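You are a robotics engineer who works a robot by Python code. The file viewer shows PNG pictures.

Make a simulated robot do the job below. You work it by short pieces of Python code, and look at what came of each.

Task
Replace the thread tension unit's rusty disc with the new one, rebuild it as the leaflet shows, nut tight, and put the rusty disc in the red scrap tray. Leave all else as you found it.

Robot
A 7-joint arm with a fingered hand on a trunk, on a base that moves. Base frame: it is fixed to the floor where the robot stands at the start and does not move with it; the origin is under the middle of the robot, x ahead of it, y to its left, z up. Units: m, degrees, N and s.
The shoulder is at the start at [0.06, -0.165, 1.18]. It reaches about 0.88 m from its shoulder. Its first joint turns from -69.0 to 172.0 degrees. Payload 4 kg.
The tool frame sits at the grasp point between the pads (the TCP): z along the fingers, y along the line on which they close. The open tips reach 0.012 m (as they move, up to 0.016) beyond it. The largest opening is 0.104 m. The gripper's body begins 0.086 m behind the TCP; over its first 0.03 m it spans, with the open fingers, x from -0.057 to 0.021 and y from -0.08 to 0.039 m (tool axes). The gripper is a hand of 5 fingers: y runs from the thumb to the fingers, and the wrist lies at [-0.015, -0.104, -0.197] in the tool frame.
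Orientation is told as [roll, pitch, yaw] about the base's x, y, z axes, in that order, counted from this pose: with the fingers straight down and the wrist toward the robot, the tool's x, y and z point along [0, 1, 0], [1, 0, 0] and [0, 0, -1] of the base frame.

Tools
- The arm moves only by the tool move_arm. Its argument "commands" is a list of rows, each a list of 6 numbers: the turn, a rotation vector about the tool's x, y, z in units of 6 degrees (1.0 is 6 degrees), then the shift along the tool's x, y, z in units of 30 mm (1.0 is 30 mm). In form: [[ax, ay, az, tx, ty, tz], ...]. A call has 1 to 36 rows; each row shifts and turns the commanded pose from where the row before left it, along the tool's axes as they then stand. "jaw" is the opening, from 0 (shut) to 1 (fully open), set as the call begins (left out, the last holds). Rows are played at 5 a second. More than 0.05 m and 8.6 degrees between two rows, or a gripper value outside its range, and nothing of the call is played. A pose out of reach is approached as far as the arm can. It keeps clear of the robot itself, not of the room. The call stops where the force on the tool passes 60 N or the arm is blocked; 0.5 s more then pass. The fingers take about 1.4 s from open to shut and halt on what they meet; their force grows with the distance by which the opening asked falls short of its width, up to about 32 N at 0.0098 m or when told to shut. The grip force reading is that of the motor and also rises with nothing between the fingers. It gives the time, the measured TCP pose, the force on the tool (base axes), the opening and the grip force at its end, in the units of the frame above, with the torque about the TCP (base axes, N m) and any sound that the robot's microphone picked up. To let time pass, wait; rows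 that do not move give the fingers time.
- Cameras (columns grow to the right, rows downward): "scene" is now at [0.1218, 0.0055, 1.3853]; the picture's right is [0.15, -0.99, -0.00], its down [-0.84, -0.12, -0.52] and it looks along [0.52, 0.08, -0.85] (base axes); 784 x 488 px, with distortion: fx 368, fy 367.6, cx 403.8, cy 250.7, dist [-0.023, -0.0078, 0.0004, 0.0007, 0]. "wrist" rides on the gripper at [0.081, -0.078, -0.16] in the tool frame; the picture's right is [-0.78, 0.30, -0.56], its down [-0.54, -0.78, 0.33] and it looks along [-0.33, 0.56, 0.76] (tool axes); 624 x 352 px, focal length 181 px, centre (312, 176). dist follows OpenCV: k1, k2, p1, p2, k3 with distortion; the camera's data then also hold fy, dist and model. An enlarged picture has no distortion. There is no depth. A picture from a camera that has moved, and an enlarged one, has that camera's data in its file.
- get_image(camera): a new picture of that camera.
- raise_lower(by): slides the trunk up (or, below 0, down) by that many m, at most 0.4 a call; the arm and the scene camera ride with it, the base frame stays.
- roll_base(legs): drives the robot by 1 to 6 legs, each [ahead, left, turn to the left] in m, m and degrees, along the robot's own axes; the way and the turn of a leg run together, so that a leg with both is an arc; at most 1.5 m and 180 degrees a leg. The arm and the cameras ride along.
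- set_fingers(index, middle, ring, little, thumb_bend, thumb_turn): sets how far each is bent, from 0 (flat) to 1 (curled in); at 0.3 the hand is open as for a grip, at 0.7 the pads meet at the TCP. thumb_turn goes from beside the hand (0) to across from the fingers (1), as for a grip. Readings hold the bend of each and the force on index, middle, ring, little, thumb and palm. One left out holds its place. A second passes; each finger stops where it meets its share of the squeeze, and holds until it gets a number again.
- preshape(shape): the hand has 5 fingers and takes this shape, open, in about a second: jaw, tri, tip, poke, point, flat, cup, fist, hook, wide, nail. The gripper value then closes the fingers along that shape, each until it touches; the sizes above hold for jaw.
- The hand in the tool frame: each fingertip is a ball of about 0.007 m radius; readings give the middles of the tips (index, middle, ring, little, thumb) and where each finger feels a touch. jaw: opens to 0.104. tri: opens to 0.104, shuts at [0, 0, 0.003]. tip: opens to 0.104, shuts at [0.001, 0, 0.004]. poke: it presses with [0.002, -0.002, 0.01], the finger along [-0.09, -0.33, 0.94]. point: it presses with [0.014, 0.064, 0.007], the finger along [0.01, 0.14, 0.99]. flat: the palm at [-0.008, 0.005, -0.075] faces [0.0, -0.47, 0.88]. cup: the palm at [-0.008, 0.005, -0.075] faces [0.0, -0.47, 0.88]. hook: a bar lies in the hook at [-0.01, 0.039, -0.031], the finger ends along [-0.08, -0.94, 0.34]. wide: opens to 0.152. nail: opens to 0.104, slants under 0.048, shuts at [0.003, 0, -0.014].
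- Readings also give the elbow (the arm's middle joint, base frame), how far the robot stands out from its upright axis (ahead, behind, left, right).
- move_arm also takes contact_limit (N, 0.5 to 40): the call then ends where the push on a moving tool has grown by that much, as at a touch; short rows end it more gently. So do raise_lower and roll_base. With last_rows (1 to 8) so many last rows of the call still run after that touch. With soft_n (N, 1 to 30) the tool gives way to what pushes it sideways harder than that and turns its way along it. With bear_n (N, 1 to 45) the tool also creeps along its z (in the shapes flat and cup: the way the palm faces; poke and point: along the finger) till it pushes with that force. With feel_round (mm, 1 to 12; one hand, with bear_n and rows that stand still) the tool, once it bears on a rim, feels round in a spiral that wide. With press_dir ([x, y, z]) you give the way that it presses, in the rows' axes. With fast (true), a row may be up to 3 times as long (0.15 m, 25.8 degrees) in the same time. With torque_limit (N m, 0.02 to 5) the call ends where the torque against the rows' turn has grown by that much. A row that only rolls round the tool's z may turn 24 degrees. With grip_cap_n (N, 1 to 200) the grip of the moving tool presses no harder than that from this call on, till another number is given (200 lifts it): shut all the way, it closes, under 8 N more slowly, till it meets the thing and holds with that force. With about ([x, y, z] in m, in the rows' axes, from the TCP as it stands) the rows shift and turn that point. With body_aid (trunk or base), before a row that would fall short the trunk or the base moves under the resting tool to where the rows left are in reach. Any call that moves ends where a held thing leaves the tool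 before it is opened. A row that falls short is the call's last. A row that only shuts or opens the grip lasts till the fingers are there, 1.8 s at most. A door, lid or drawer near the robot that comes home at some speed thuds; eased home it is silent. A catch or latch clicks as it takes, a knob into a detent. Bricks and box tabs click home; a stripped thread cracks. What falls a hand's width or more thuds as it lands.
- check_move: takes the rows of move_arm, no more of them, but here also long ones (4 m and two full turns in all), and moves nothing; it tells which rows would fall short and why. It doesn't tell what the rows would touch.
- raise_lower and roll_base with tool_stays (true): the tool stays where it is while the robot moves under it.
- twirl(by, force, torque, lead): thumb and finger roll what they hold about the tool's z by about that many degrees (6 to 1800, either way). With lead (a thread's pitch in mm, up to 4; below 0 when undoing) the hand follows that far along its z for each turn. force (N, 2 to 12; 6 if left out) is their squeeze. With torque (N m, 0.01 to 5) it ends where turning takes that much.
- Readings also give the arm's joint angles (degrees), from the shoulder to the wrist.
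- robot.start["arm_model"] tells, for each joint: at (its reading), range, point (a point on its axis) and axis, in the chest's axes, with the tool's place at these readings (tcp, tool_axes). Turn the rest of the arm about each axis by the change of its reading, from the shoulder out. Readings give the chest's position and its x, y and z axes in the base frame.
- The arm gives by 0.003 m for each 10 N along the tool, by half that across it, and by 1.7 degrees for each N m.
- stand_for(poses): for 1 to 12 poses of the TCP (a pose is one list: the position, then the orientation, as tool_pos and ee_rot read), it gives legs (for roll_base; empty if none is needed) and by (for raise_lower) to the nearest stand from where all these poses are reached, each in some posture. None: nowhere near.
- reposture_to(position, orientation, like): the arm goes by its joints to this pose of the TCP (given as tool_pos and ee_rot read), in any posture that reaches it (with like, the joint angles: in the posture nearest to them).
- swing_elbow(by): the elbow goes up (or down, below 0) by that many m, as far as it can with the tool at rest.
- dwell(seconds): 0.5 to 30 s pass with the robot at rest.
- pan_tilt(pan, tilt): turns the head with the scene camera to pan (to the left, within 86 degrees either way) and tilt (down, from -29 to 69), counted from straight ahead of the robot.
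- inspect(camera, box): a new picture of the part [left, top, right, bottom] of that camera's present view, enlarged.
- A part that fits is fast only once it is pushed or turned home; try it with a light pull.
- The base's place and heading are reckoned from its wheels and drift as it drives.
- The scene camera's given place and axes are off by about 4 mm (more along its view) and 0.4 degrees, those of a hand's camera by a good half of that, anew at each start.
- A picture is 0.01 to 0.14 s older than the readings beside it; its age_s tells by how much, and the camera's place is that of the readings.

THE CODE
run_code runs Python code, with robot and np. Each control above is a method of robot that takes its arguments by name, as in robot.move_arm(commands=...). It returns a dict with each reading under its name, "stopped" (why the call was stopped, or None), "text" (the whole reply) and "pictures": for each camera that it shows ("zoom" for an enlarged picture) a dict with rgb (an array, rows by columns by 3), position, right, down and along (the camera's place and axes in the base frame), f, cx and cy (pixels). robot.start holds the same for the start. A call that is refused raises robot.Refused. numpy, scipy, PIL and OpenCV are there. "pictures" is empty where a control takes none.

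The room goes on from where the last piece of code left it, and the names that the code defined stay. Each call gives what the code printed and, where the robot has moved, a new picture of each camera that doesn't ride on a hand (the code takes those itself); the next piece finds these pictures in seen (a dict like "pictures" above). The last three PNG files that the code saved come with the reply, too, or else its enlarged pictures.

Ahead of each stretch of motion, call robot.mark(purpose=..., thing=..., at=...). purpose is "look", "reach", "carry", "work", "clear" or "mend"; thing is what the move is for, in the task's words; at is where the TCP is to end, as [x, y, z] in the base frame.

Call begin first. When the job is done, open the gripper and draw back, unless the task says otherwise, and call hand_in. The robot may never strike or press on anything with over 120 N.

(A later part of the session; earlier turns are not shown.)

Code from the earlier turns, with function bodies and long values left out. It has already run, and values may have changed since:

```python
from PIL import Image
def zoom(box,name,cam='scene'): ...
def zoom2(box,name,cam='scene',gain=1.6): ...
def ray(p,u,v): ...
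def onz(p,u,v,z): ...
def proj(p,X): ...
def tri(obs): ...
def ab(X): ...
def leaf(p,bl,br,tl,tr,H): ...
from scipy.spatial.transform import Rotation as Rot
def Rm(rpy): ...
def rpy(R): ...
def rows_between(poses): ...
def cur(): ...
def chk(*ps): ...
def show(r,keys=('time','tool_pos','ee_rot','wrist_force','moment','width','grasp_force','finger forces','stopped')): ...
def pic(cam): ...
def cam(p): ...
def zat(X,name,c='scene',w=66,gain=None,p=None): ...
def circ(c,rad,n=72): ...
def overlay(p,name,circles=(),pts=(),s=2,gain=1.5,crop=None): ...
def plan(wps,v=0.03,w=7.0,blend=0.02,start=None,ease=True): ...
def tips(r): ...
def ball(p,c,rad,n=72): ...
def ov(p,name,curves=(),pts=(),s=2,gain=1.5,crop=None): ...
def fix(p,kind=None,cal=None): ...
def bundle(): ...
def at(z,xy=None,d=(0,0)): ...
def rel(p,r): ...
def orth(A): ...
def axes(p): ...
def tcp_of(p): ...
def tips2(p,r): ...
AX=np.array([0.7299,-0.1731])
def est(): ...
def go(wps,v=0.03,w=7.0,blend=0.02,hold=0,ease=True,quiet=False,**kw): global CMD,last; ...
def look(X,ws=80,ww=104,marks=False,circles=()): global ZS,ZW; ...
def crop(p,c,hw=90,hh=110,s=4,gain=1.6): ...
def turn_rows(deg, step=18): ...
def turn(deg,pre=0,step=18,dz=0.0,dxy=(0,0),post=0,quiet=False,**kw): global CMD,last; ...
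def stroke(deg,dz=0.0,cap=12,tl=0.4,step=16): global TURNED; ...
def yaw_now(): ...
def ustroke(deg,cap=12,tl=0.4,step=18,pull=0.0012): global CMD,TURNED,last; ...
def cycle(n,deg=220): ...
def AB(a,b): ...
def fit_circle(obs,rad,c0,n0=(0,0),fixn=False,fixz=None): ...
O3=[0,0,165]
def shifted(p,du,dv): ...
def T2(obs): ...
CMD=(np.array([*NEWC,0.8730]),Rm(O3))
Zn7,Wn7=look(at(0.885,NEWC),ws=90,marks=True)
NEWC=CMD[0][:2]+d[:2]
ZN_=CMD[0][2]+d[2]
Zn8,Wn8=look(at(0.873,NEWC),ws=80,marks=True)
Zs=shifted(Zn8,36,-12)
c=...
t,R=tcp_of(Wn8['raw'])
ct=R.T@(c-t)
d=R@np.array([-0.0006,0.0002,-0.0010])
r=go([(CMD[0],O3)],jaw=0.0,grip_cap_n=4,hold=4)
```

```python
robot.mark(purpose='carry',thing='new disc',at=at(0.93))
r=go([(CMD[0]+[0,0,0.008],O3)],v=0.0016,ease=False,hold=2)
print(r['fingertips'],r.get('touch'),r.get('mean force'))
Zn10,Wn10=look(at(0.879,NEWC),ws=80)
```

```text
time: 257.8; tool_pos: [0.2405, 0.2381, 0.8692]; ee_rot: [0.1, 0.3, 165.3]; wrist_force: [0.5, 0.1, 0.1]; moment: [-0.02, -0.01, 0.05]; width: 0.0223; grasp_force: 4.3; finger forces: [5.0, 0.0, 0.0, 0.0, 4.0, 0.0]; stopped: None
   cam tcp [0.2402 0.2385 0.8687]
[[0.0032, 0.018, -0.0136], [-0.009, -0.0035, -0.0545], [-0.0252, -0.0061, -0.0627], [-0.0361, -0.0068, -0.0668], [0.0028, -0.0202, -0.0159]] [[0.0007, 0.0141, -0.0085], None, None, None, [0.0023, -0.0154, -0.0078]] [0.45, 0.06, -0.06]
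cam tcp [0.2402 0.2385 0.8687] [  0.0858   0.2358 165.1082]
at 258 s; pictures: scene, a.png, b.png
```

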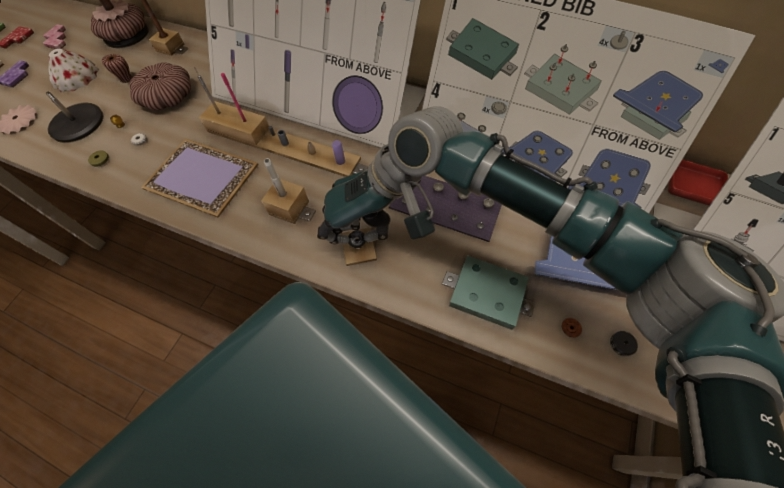

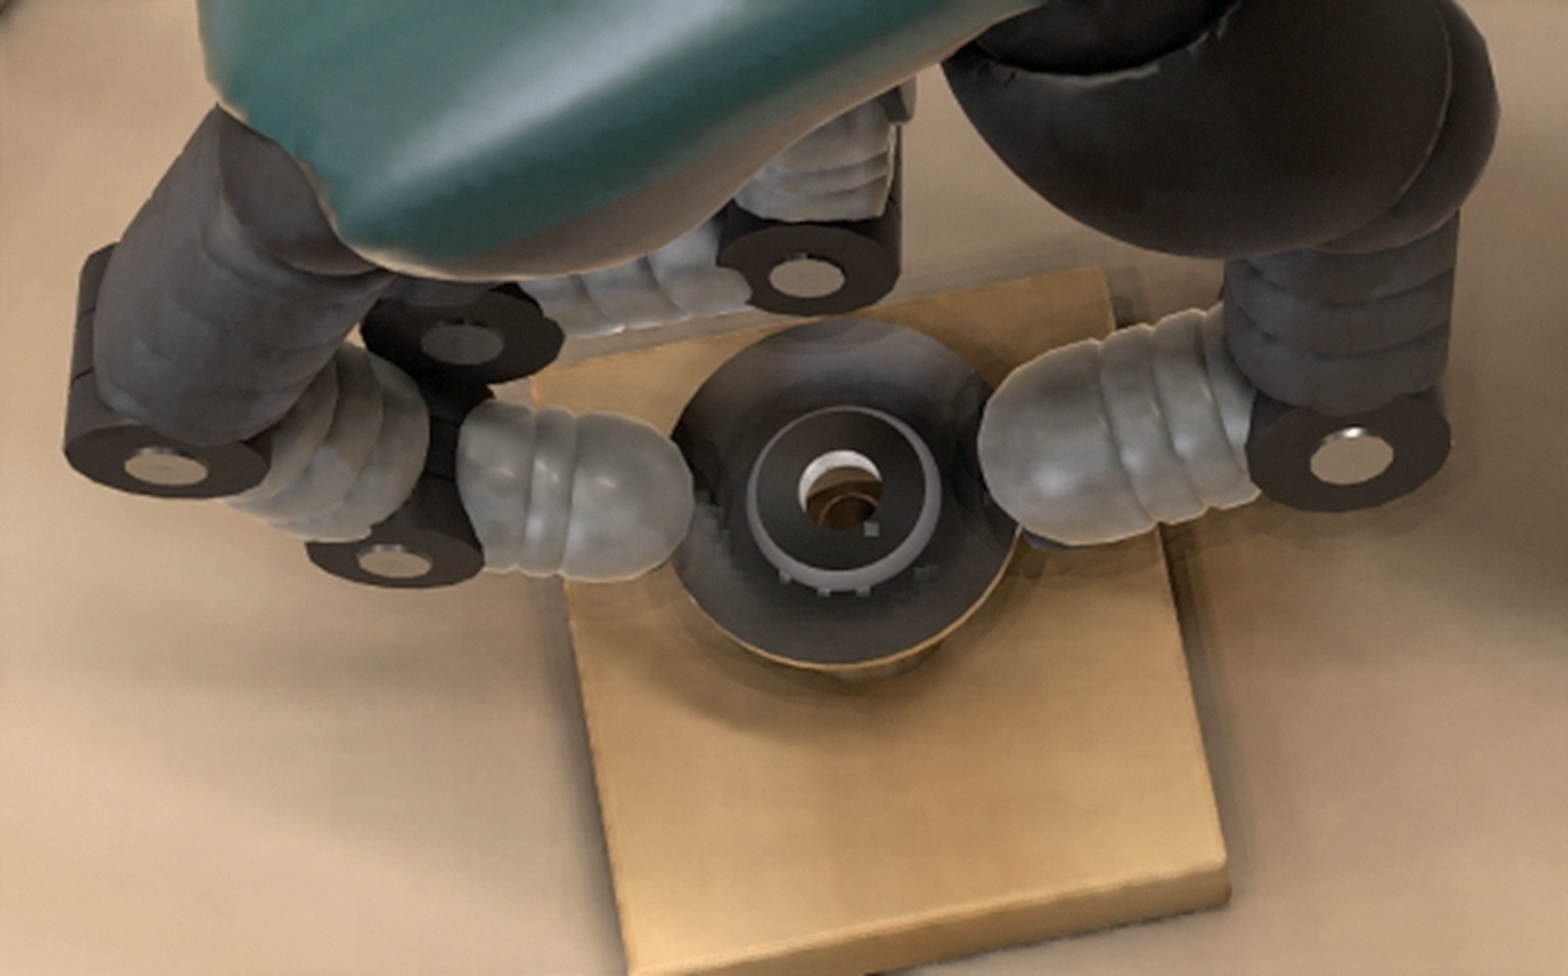

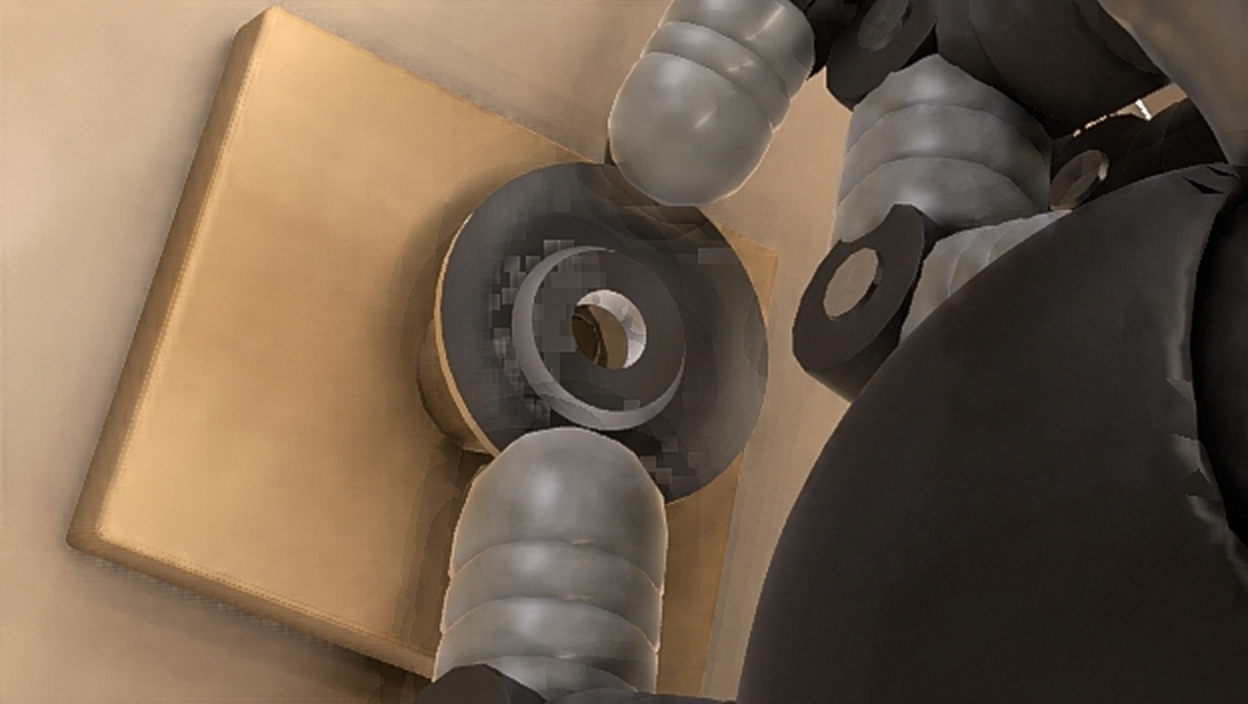

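```python
def intool(p):
    """wrist picture expressed in the tool frame"""
    t,R=tcp_of(p['raw']);q=dict(p)
    q['position']=R.T@(p['position']-t)
    for k in ('right','down','along'): q[k]=R.T@p[k]
    return q
Zs=shifted(Zn10,45,-10)
c,n=fit_circle([(Zs,[(700,392),(770,335),(850,319),(940,345),(1010,550),(950,632),(840,663),(735,633),(685,585)]),(Wn10,[(442,300),(480,205),(580,162),(735,250),(768,360),(735,450),(680,497),(490,440)])],0.015,[0.24,0.238,0.878])
t,R=tcp_of(Wn10['raw']);print(R.T@(c-t),R.T@n)
def wtool(name,w=80):
    p=pic('wrist');t,R=tcp_of(p)
    return zat(t+R@np.array([0,0,-0.005]),name,c='wrist',w=w,p=p)
A=wtool('a.png')
r=go([(CMD[0]+[0,0,0.005],O3)],v=0.0005,ease=False)
print(r['fingertips'],r.get('touch'))
B=wtool('b.png')
Image.fromarray(np.vstack([A['rgb'],B['rgb']])).resize((1248,1408),Image.LANCZOS).save('c.png')
```

```text
centre [0.24   0.2372 0.8777] normal [-0.0463 -0.1699  0.9844] tilt 10.1 az -105.2 rms 1.82
[ 0.0014 -0.0002 -0.009 ] [ 0.1775 -0.003  -0.9841]
time: 260.1; tool_pos: [0.2411, 0.2375, 0.8751]; ee_rot: [0.1, 0.3, 165.3]; wrist_force: [0.0, -0.2, -0.9]; moment: [-0.02, 0.0, 0.02]; width: 0.0223; grasp_force: 4.3; finger forces: [5.2, 0.1, 0.0, 0.0, 4.0, 0.0]; stopped: None
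   cam tcp [0.2403 0.2362 0.874 ]
[[0.0032, 0.018, -0.0136], [-0.009, -0.0035, -0.0545], [-0.0252, -0.0061, -0.0627], [-0.0361, -0.0068, -0.0668], [0.0028, -0.0202, -0.0159]] [[0.0013, 0.0143, -0.0078], None, None, None, [0.0023, -0.0157, -0.0081]]
at 260 s; pictures: scene, a.png, b.png, c.png
```

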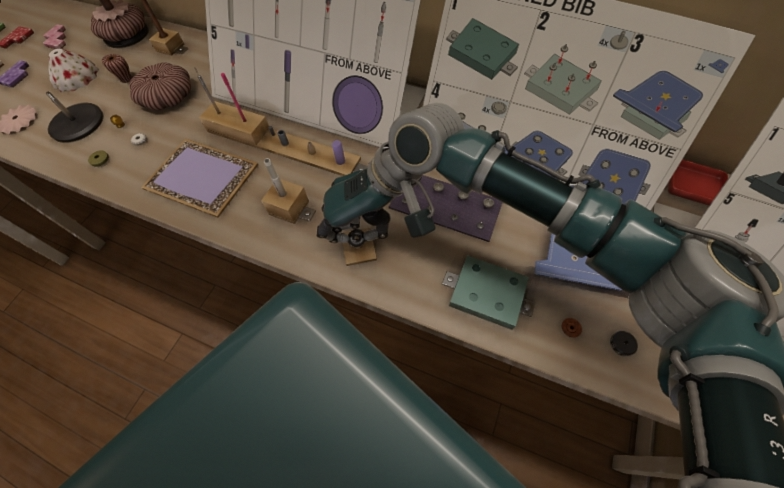

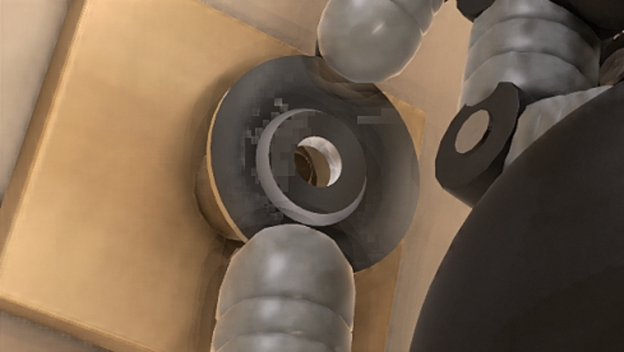

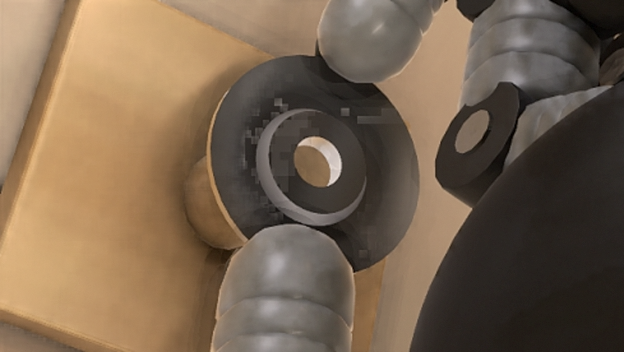

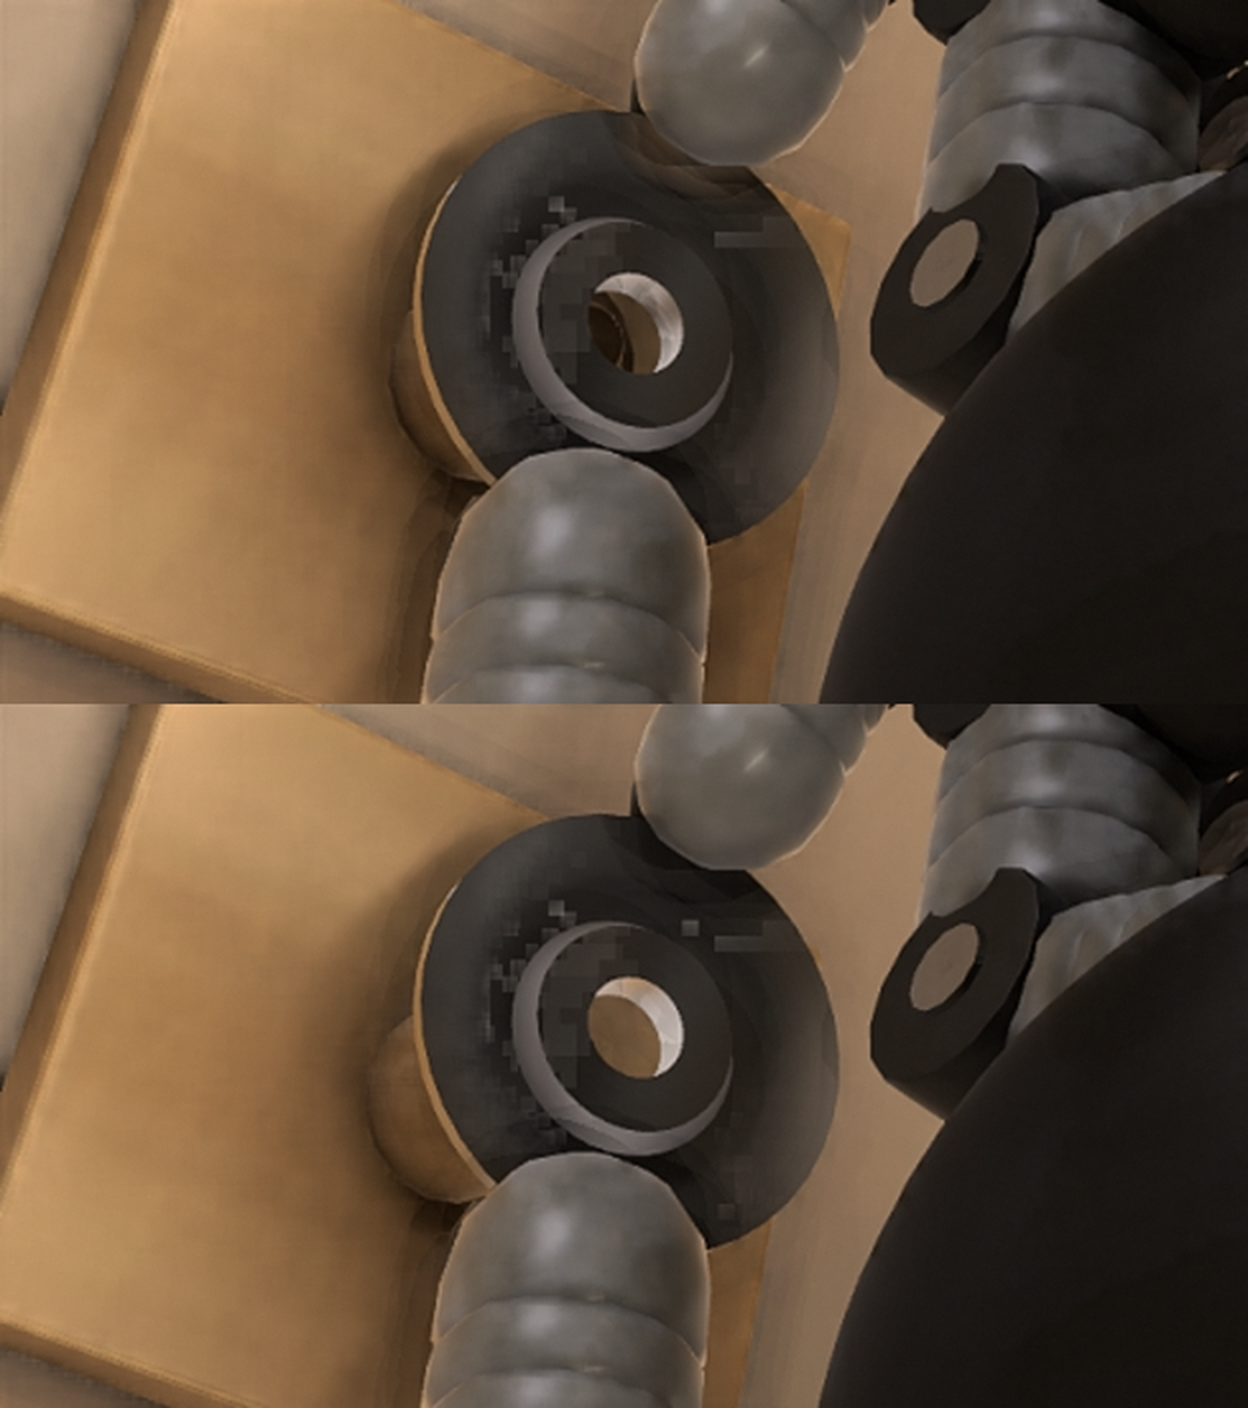

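```python
def level(n_tool,yaw):
    Rb=Rm([0,0,yaw]);v=Rb@n_tool/np.linalg.norm(n_tool)
    ax=np.cross(v,[0,0,1.]);ang=np.arcsin(np.linalg.norm(ax))
    return Rot.from_rotvec(ax/np.linalg.norm(ax)*ang).as_matrix()@Rb
nT=np.array([0.1775,-0.003,-0.9841]);cT=np.array([0.0014,-0.0002,-0.009])
RD=level(nT,90);print(rpy(RD))
def tcp_for(X,R,cT): return np.array(X)-R@cT
wps=[(at(0.925,NEWC),O3),(at(0.96,(NEWC+AX)/2),level(nT,130)),(tcp_for(at(0.975),RD,cT),RD),(tcp_for(at(0.955),RD,cT),RD)]
poses=plan(wps,v=0.028,blend=0.03);print(len(poses),robot.check_move(commands=rows_between(poses))['text'])
robot.mark(purpose='carry',thing='new disc',at=list(tcp_for(at(0.897),RD,cT)))
r=robot.pan_tilt(pan=-27,tilt=48);last=r
r=go(wps,v=0.028,blend=0.03)
print(r['fingertips'],r.get('touch'))
Zi1,Wi1=look(at(0.948),ws=66,ww=90,circles=[(at(0.9419),0.002),(at(0.955),0.015),(at(0.8905),0.015)],marks=False)
```

```text
[10.2244  0.1719 90.0154]
28 every row is in reach
fingertips at the last pose, as now bent (base frame): [[0.728, -0.154, 0.961], [0.748, -0.176, 1.001], [0.765, -0.178, 1.005], [0.776, -0.179, 1.008], [0.729, -0.192, 0.963]]
time: 268.4; tool_pos: [0.7295, -0.1728, 0.9477]; ee_rot: [10.1, 0.3, 90.3]; wrist_force: [-0.1, -0.2, -0.4]; moment: [-0.01, 0.0, -0.03]; width: 0.0217; grasp_force: 3.8; finger forces: [6.6, 0.0, 0.0, 0.1, 4.3, 0.0]; stopped: None
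   cam tcp [ 0.729  -0.173   0.9469]
[[0.0032, 0.018, -0.0136], [-0.009, -0.0035, -0.0545], [-0.0251, -0.004, -0.0634], [-0.0371, -0.0065, -0.0686], [0.0016, -0.0192, -0.0147]] [[0.0009, 0.0137, -0.0081], None, None, None, [0.0009, -0.0155, -0.0085]]
cam tcp [ 0.729  -0.173   0.9469] [10.0084  0.2514 90.2839]
at 268 s; pictures: scene, a.png, b.png
```

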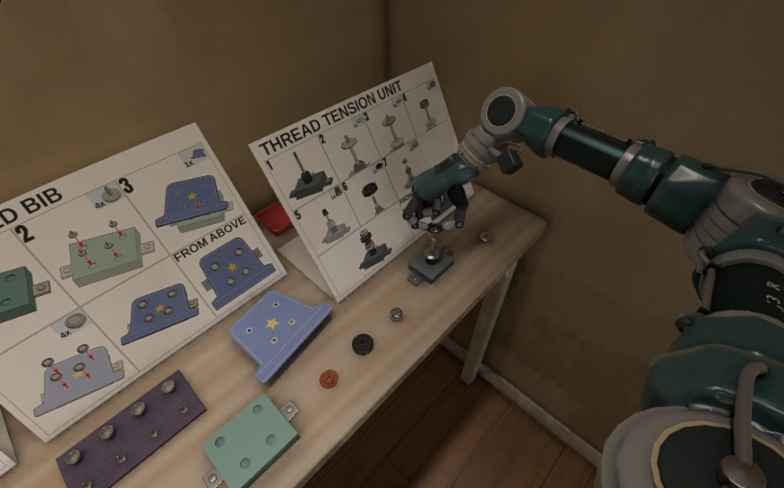

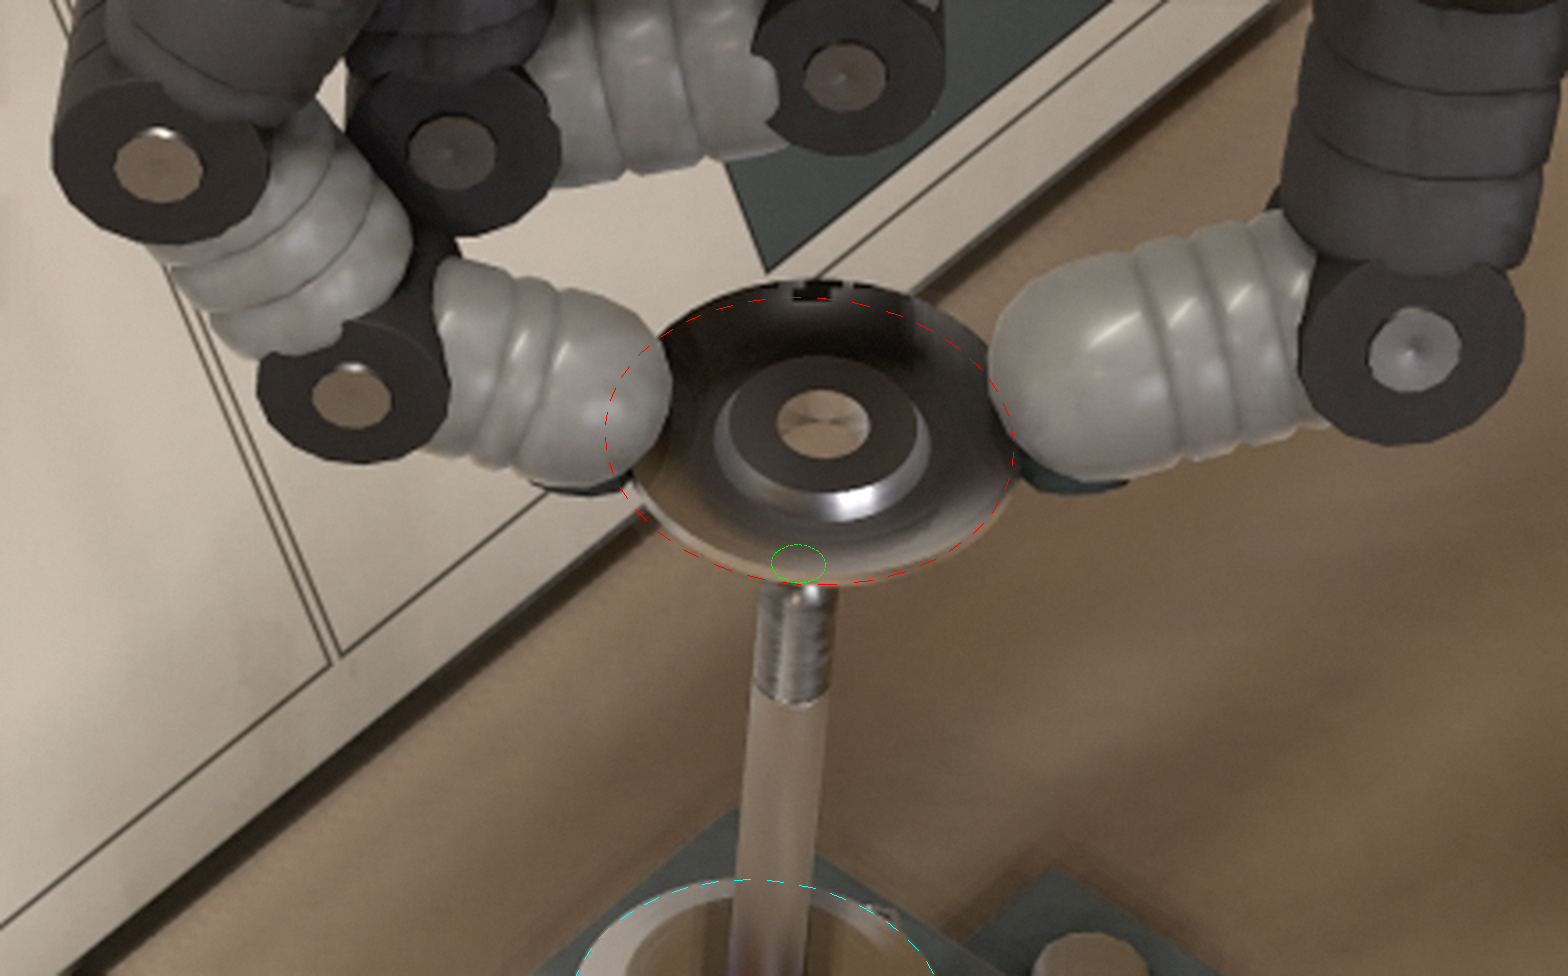

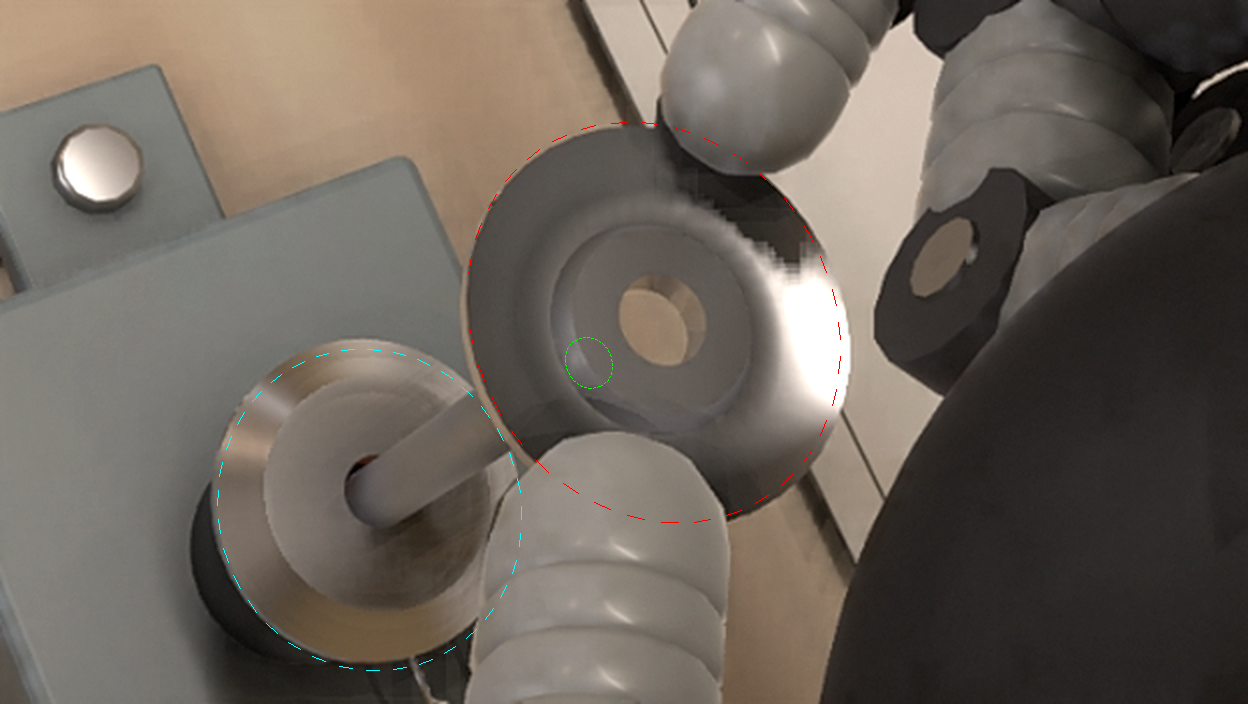

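```python
def nudged(p,X,du,dv):
    """move the camera sideways so that X shows du,dv (2x px) further"""
    q=dict(p);dep=(np.array(X)-p['position'])@p['along']
    q['position']=p['position']-(du/2*p['right']+dv/2*p['down'])*dep/p['f'];return q
LOW=np.array(at(0.8905))
Wq=nudged(Wi1,LOW,-4,-9);Zq=nudged(Zi1,LOW,1,-1)
c,n=fit_circle([(Zq,[(668,335),(740,292),(820,279),(900,291),(980,342),(1015,470),(960,545),(830,578),(700,545),(636,483)]),(Wq,[(470,270),(520,168),(630,125),(800,215),(850,345),(810,465),(740,515),(520,442),(480,365)])],0.015,at(0.955))
print('hub top',T2([(Zq,823,424),(Wq,663,320)]))
ov(Wq,'b.png',[circ(LOW,0.015),circ(LOW+[0,0,0.003],0.003),circ(at(0.925),0.003),circ(c,0.015)],gain=1.1)
z=zat(at(0.92),'a.png',w=90);ov(fix(z),'a.png',[circ(LOW,0.015),circ(LOW+[0,0,0.003],0.003),circ(at(0.9275),0.003),circ(c,0.015)])
```

```text
centre [ 0.7307 -0.1739  0.9553] normal [-0.0394  0.0221  0.999 ] tilt 2.6 az 150.8 rms 0.98
hub top (array([ 0.7308, -0.1741,  0.9555]), [array([0.3, 0.3]), array([ 0.4, -0.2])])
at 268 s; pictures: b.png, a.png
```

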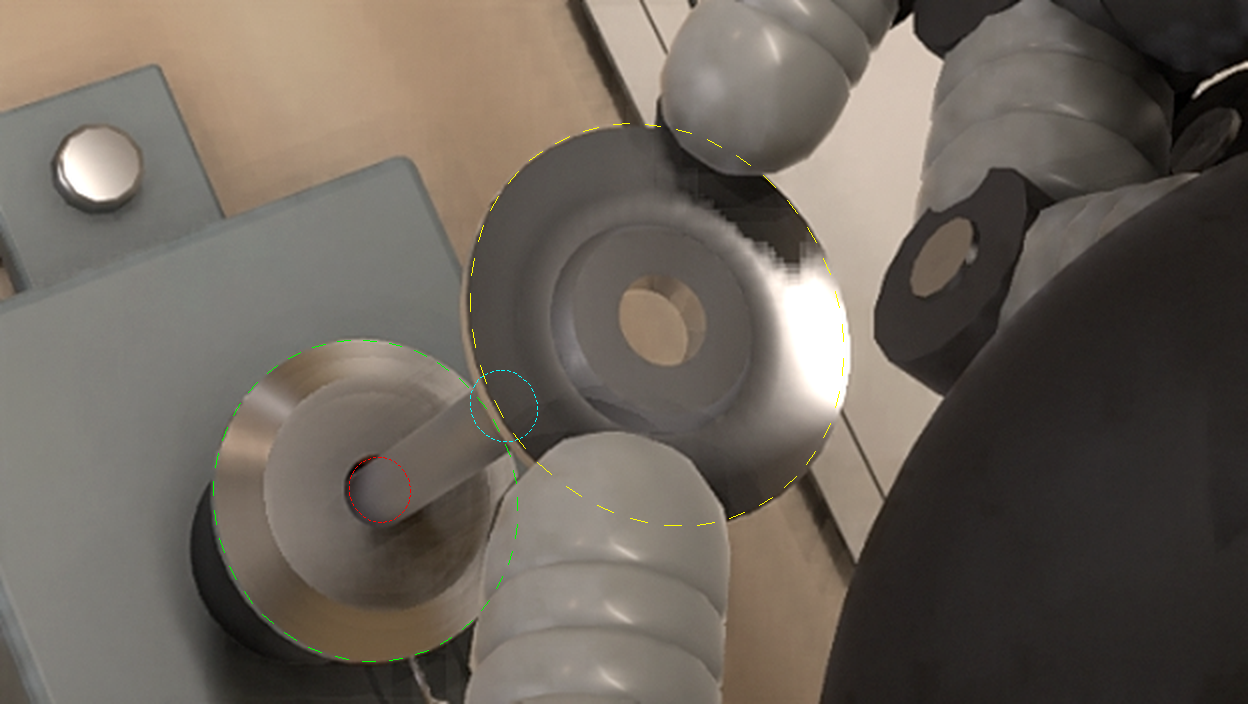

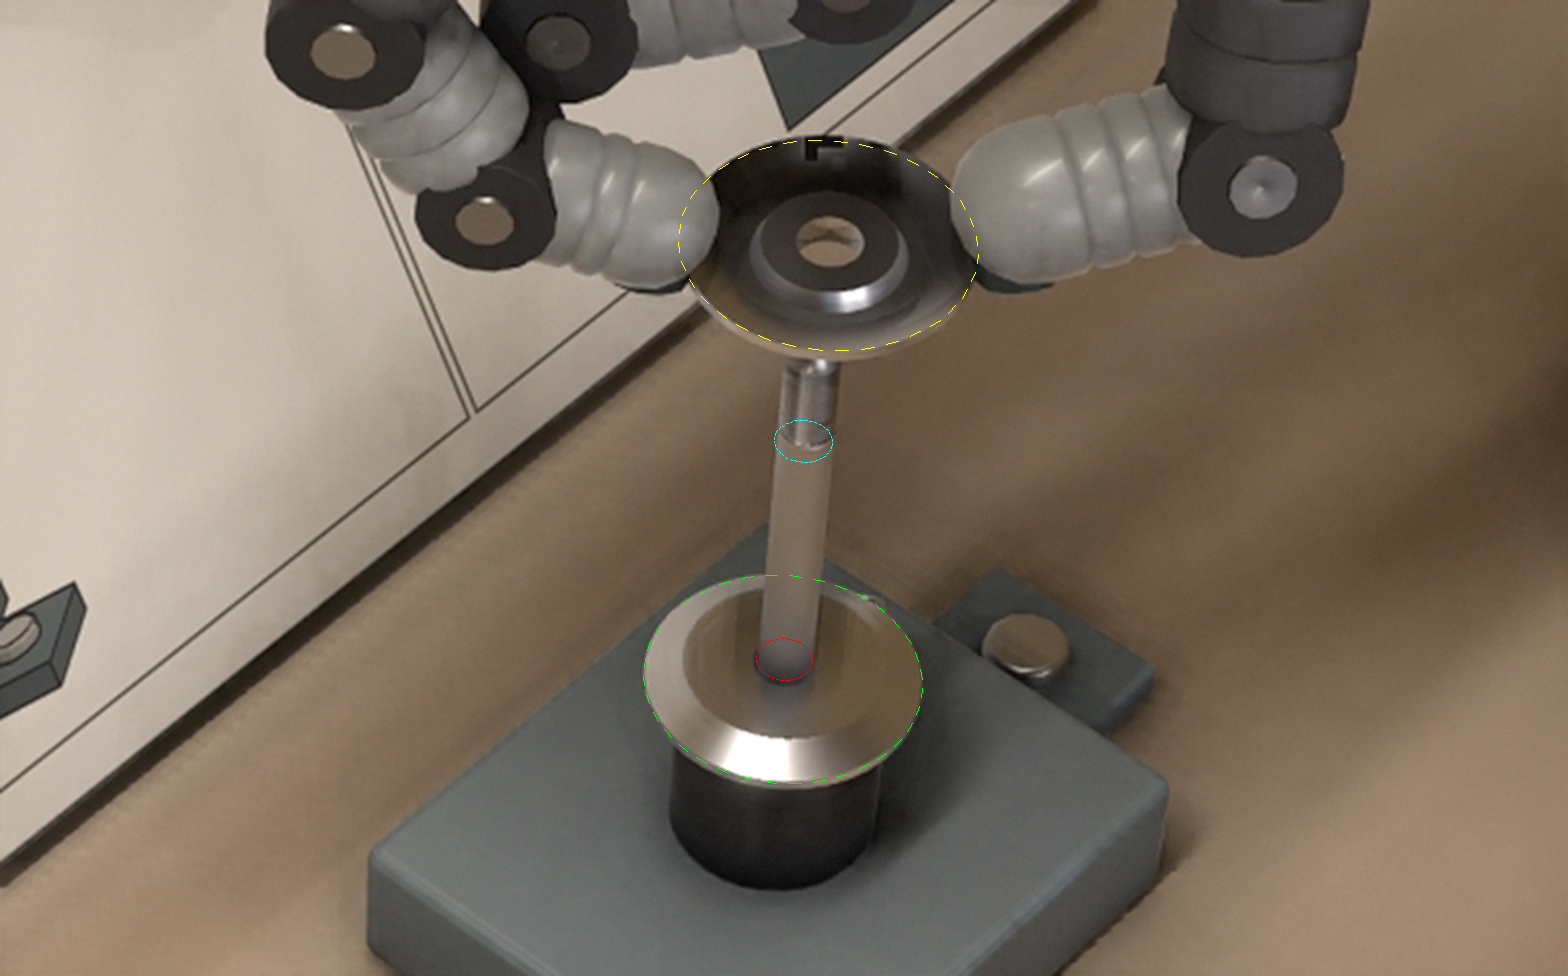

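```python
p0,Rc=CMD
nT=Rc.T@n;cT=Rc.T@(np.array([0.73075,-0.1740,0.9554])-p0);print(nT,cT)
RD=level(nT,90);print(rpy(RD))
r=go([(tcp_for(at(0.9468),RD,cT),RD)],v=0.003,w=1)
Zi2,Wi2=look(at(0.935),ws=80,ww=104,circles=[(at(0.9419),0.002),(at(0.9468),0.015),(at(0.8905),0.015)],marks=False)
```

```text
[ 0.2161  0.0191 -0.9762] [ 0.0006 -0.0011 -0.0095]
[12.4836 -1.0934 89.8804]
time: 269.6; tool_pos: [0.7292, -0.1712, 0.9395]; ee_rot: [12.2, -0.7, 89.9]; wrist_force: [0.4, -0.2, -0.2]; moment: [-0.02, 0.0, -0.01]; width: 0.0217; grasp_force: 4.2; finger forces: [6.8, 0.0, 0.1, 0.1, 4.2, 0.0]; stopped: None
   cam tcp [ 0.7276 -0.1724  0.9388]
cam tcp [ 0.7276 -0.1724  0.9388] [12.329  -0.7406 89.7603]
at 270 s; pictures: scene, a.png, b.png
```

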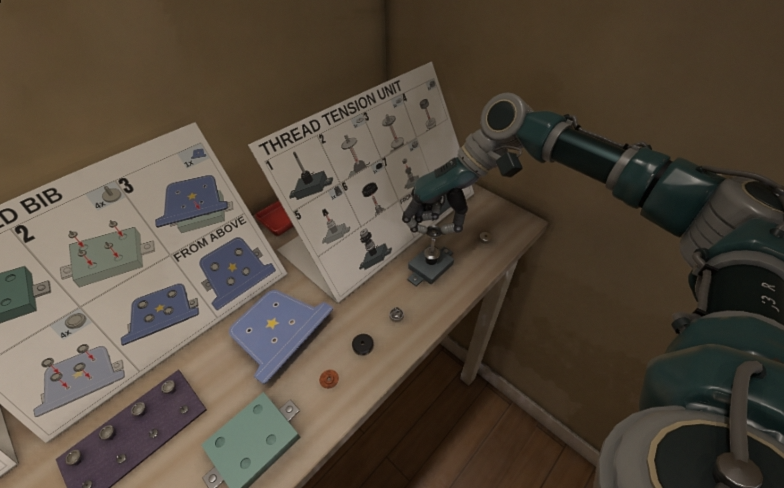

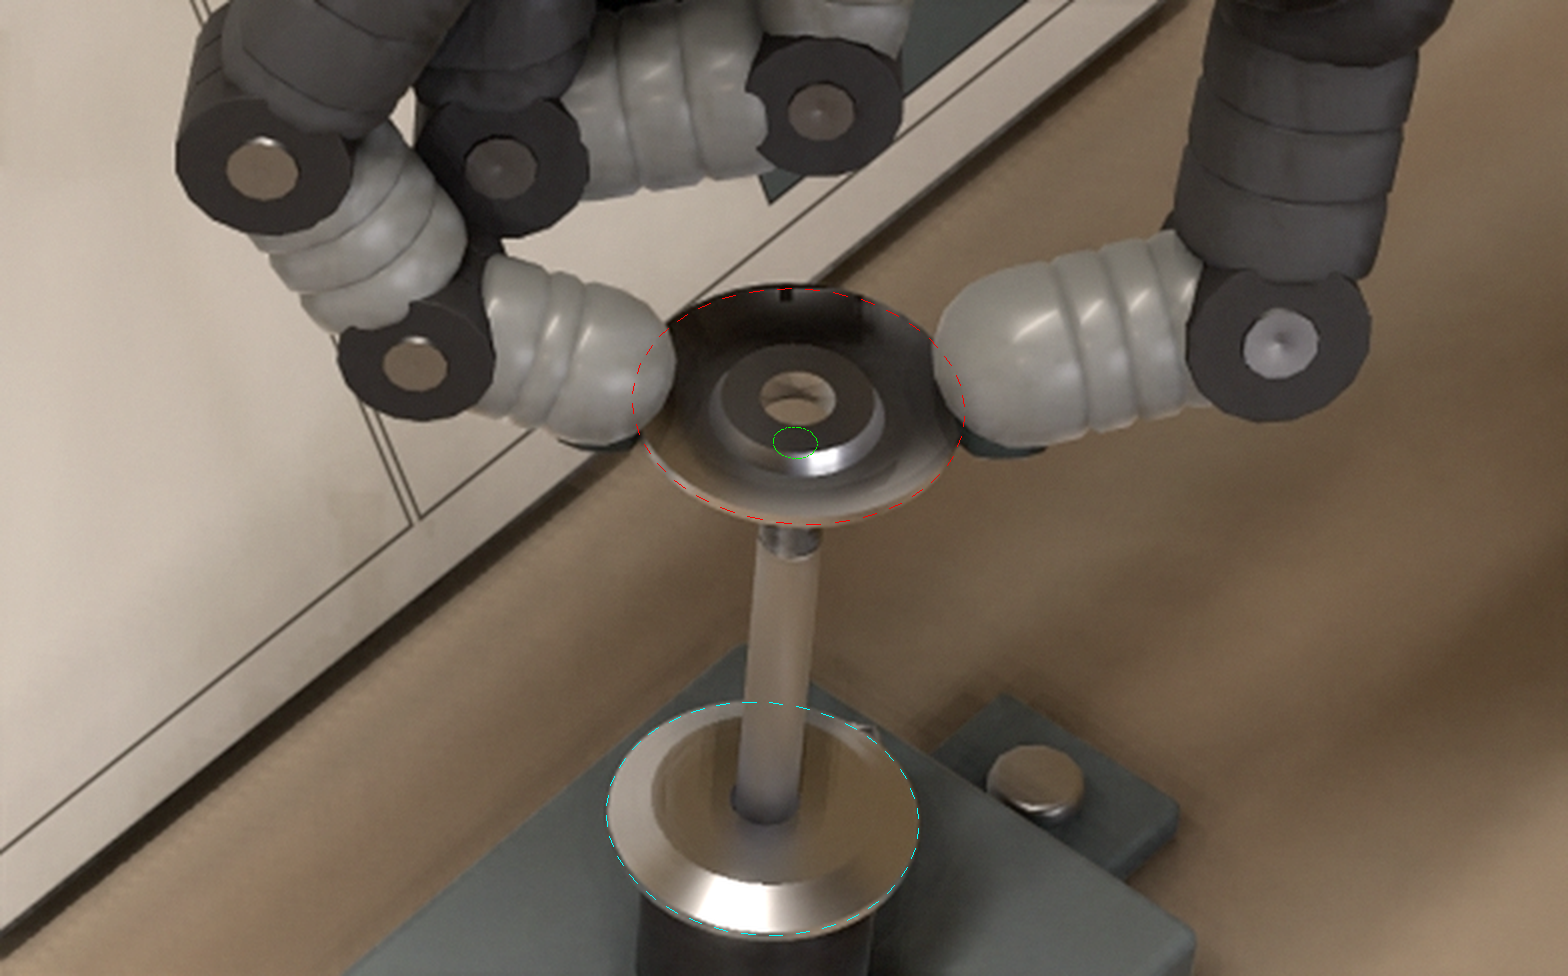

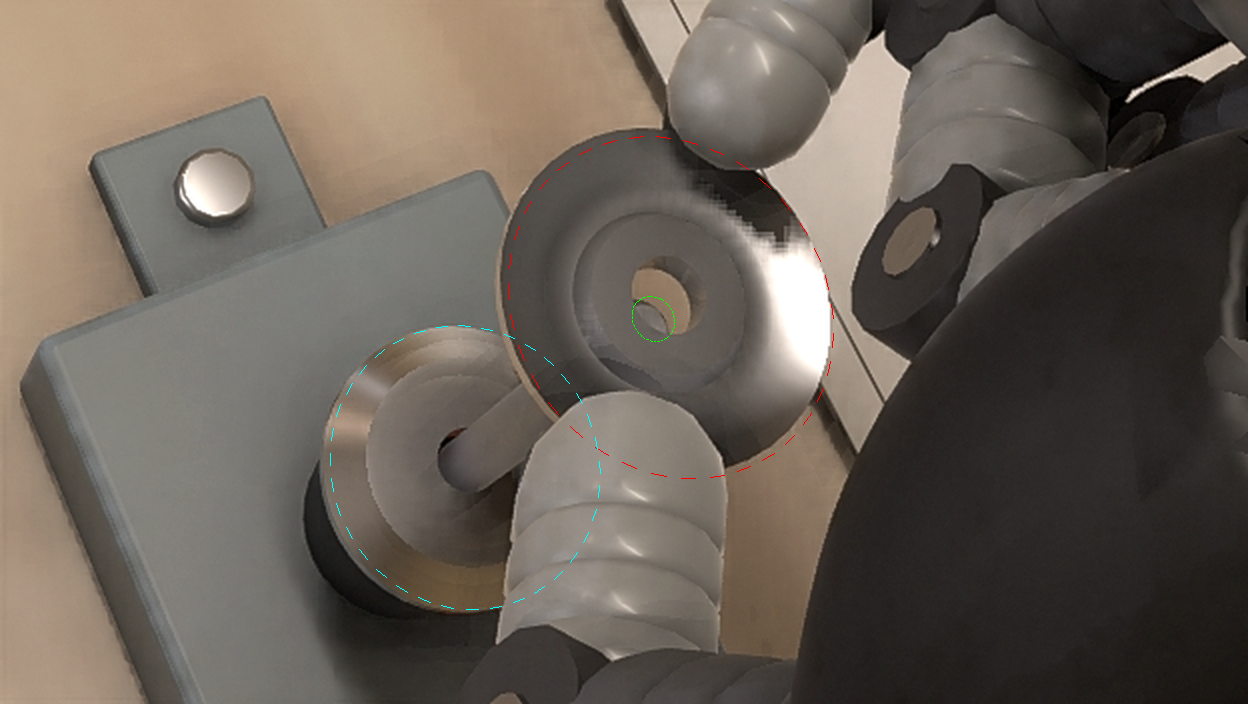

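```python
Wq=nudged(Wi2,LOW,-8,1);Zq=nudged(Zi2,LOW,0,1)
X,_=T2([(Zq,798,397),(Wq,668,295)]);print(X,_)
c,n=fit_circle([(Zq,[(668,326),(730,293),(795,283),(870,298),(928,337),(958,440),(910,500),(810,521),(700,492),(643,438)]),(Wq,[(501,270),(545,165),(640,127),(790,207),(832,315),(797,418),(735,467),(560,412),(515,345)])],0.015,at(0.947))
e=(X+c)/2-np.array(at(0.947));print(e)
p0=CMD[0]-[e[0],e[1],0]
r=go([(p0-[0,0,0.0008],RD)],quiet=True)
r=go([(p0-[0,0,0.014],RD)],v=0.0015,ease=False,contact_limit=1.8)
print(r['fingertips'],r.get('touch'))
Zi3,Wi3=look(at(0.93),ws=80,ww=104)
```

```text
[ 0.7295 -0.173   0.9483] [array([0.2, 0.2]), array([ 0.3, -0.2])]
centre [ 0.7296 -0.1728  0.9478] normal [-0.0054 -0.0132  0.9999] tilt 0.8 az -112.2 rms 1.33
[-0.0003  0.0002  0.0011]
time: 272.5; tool_pos: [0.7294, -0.1711, 0.926]; ee_rot: [12.3, -0.7, 89.9]; wrist_force: [-1.2, -1.4, -1.9]; moment: [-0.02, -0.05, 0.02]; width: 0.0217; grasp_force: 3.6; finger forces: [6.1, 0.0, 0.0, 0.0, 5.1, 0.1]; stopped: stopped in row 9: the force on the tool changed by as much as was asked; the commanded pose now lies on the row's line, as far along as the tool got
   cam tcp [ 0.7288 -0.1714  0.9249]
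[[0.0032, 0.018, -0.0136], [-0.009, -0.0035, -0.0545], [-0.0251, -0.004, -0.0634], [-0.0371, -0.0065, -0.0686], [0.0016, -0.0192, -0.0147]] [[0.0018, 0.0134, -0.0083], None, None, None, [0.0017, -0.014, -0.0086]]
cam tcp [ 0.7288 -0.1714  0.9249] [12.388  -0.8129 89.8077]
at 272 s; pictures: scene, a.png, b.png
```

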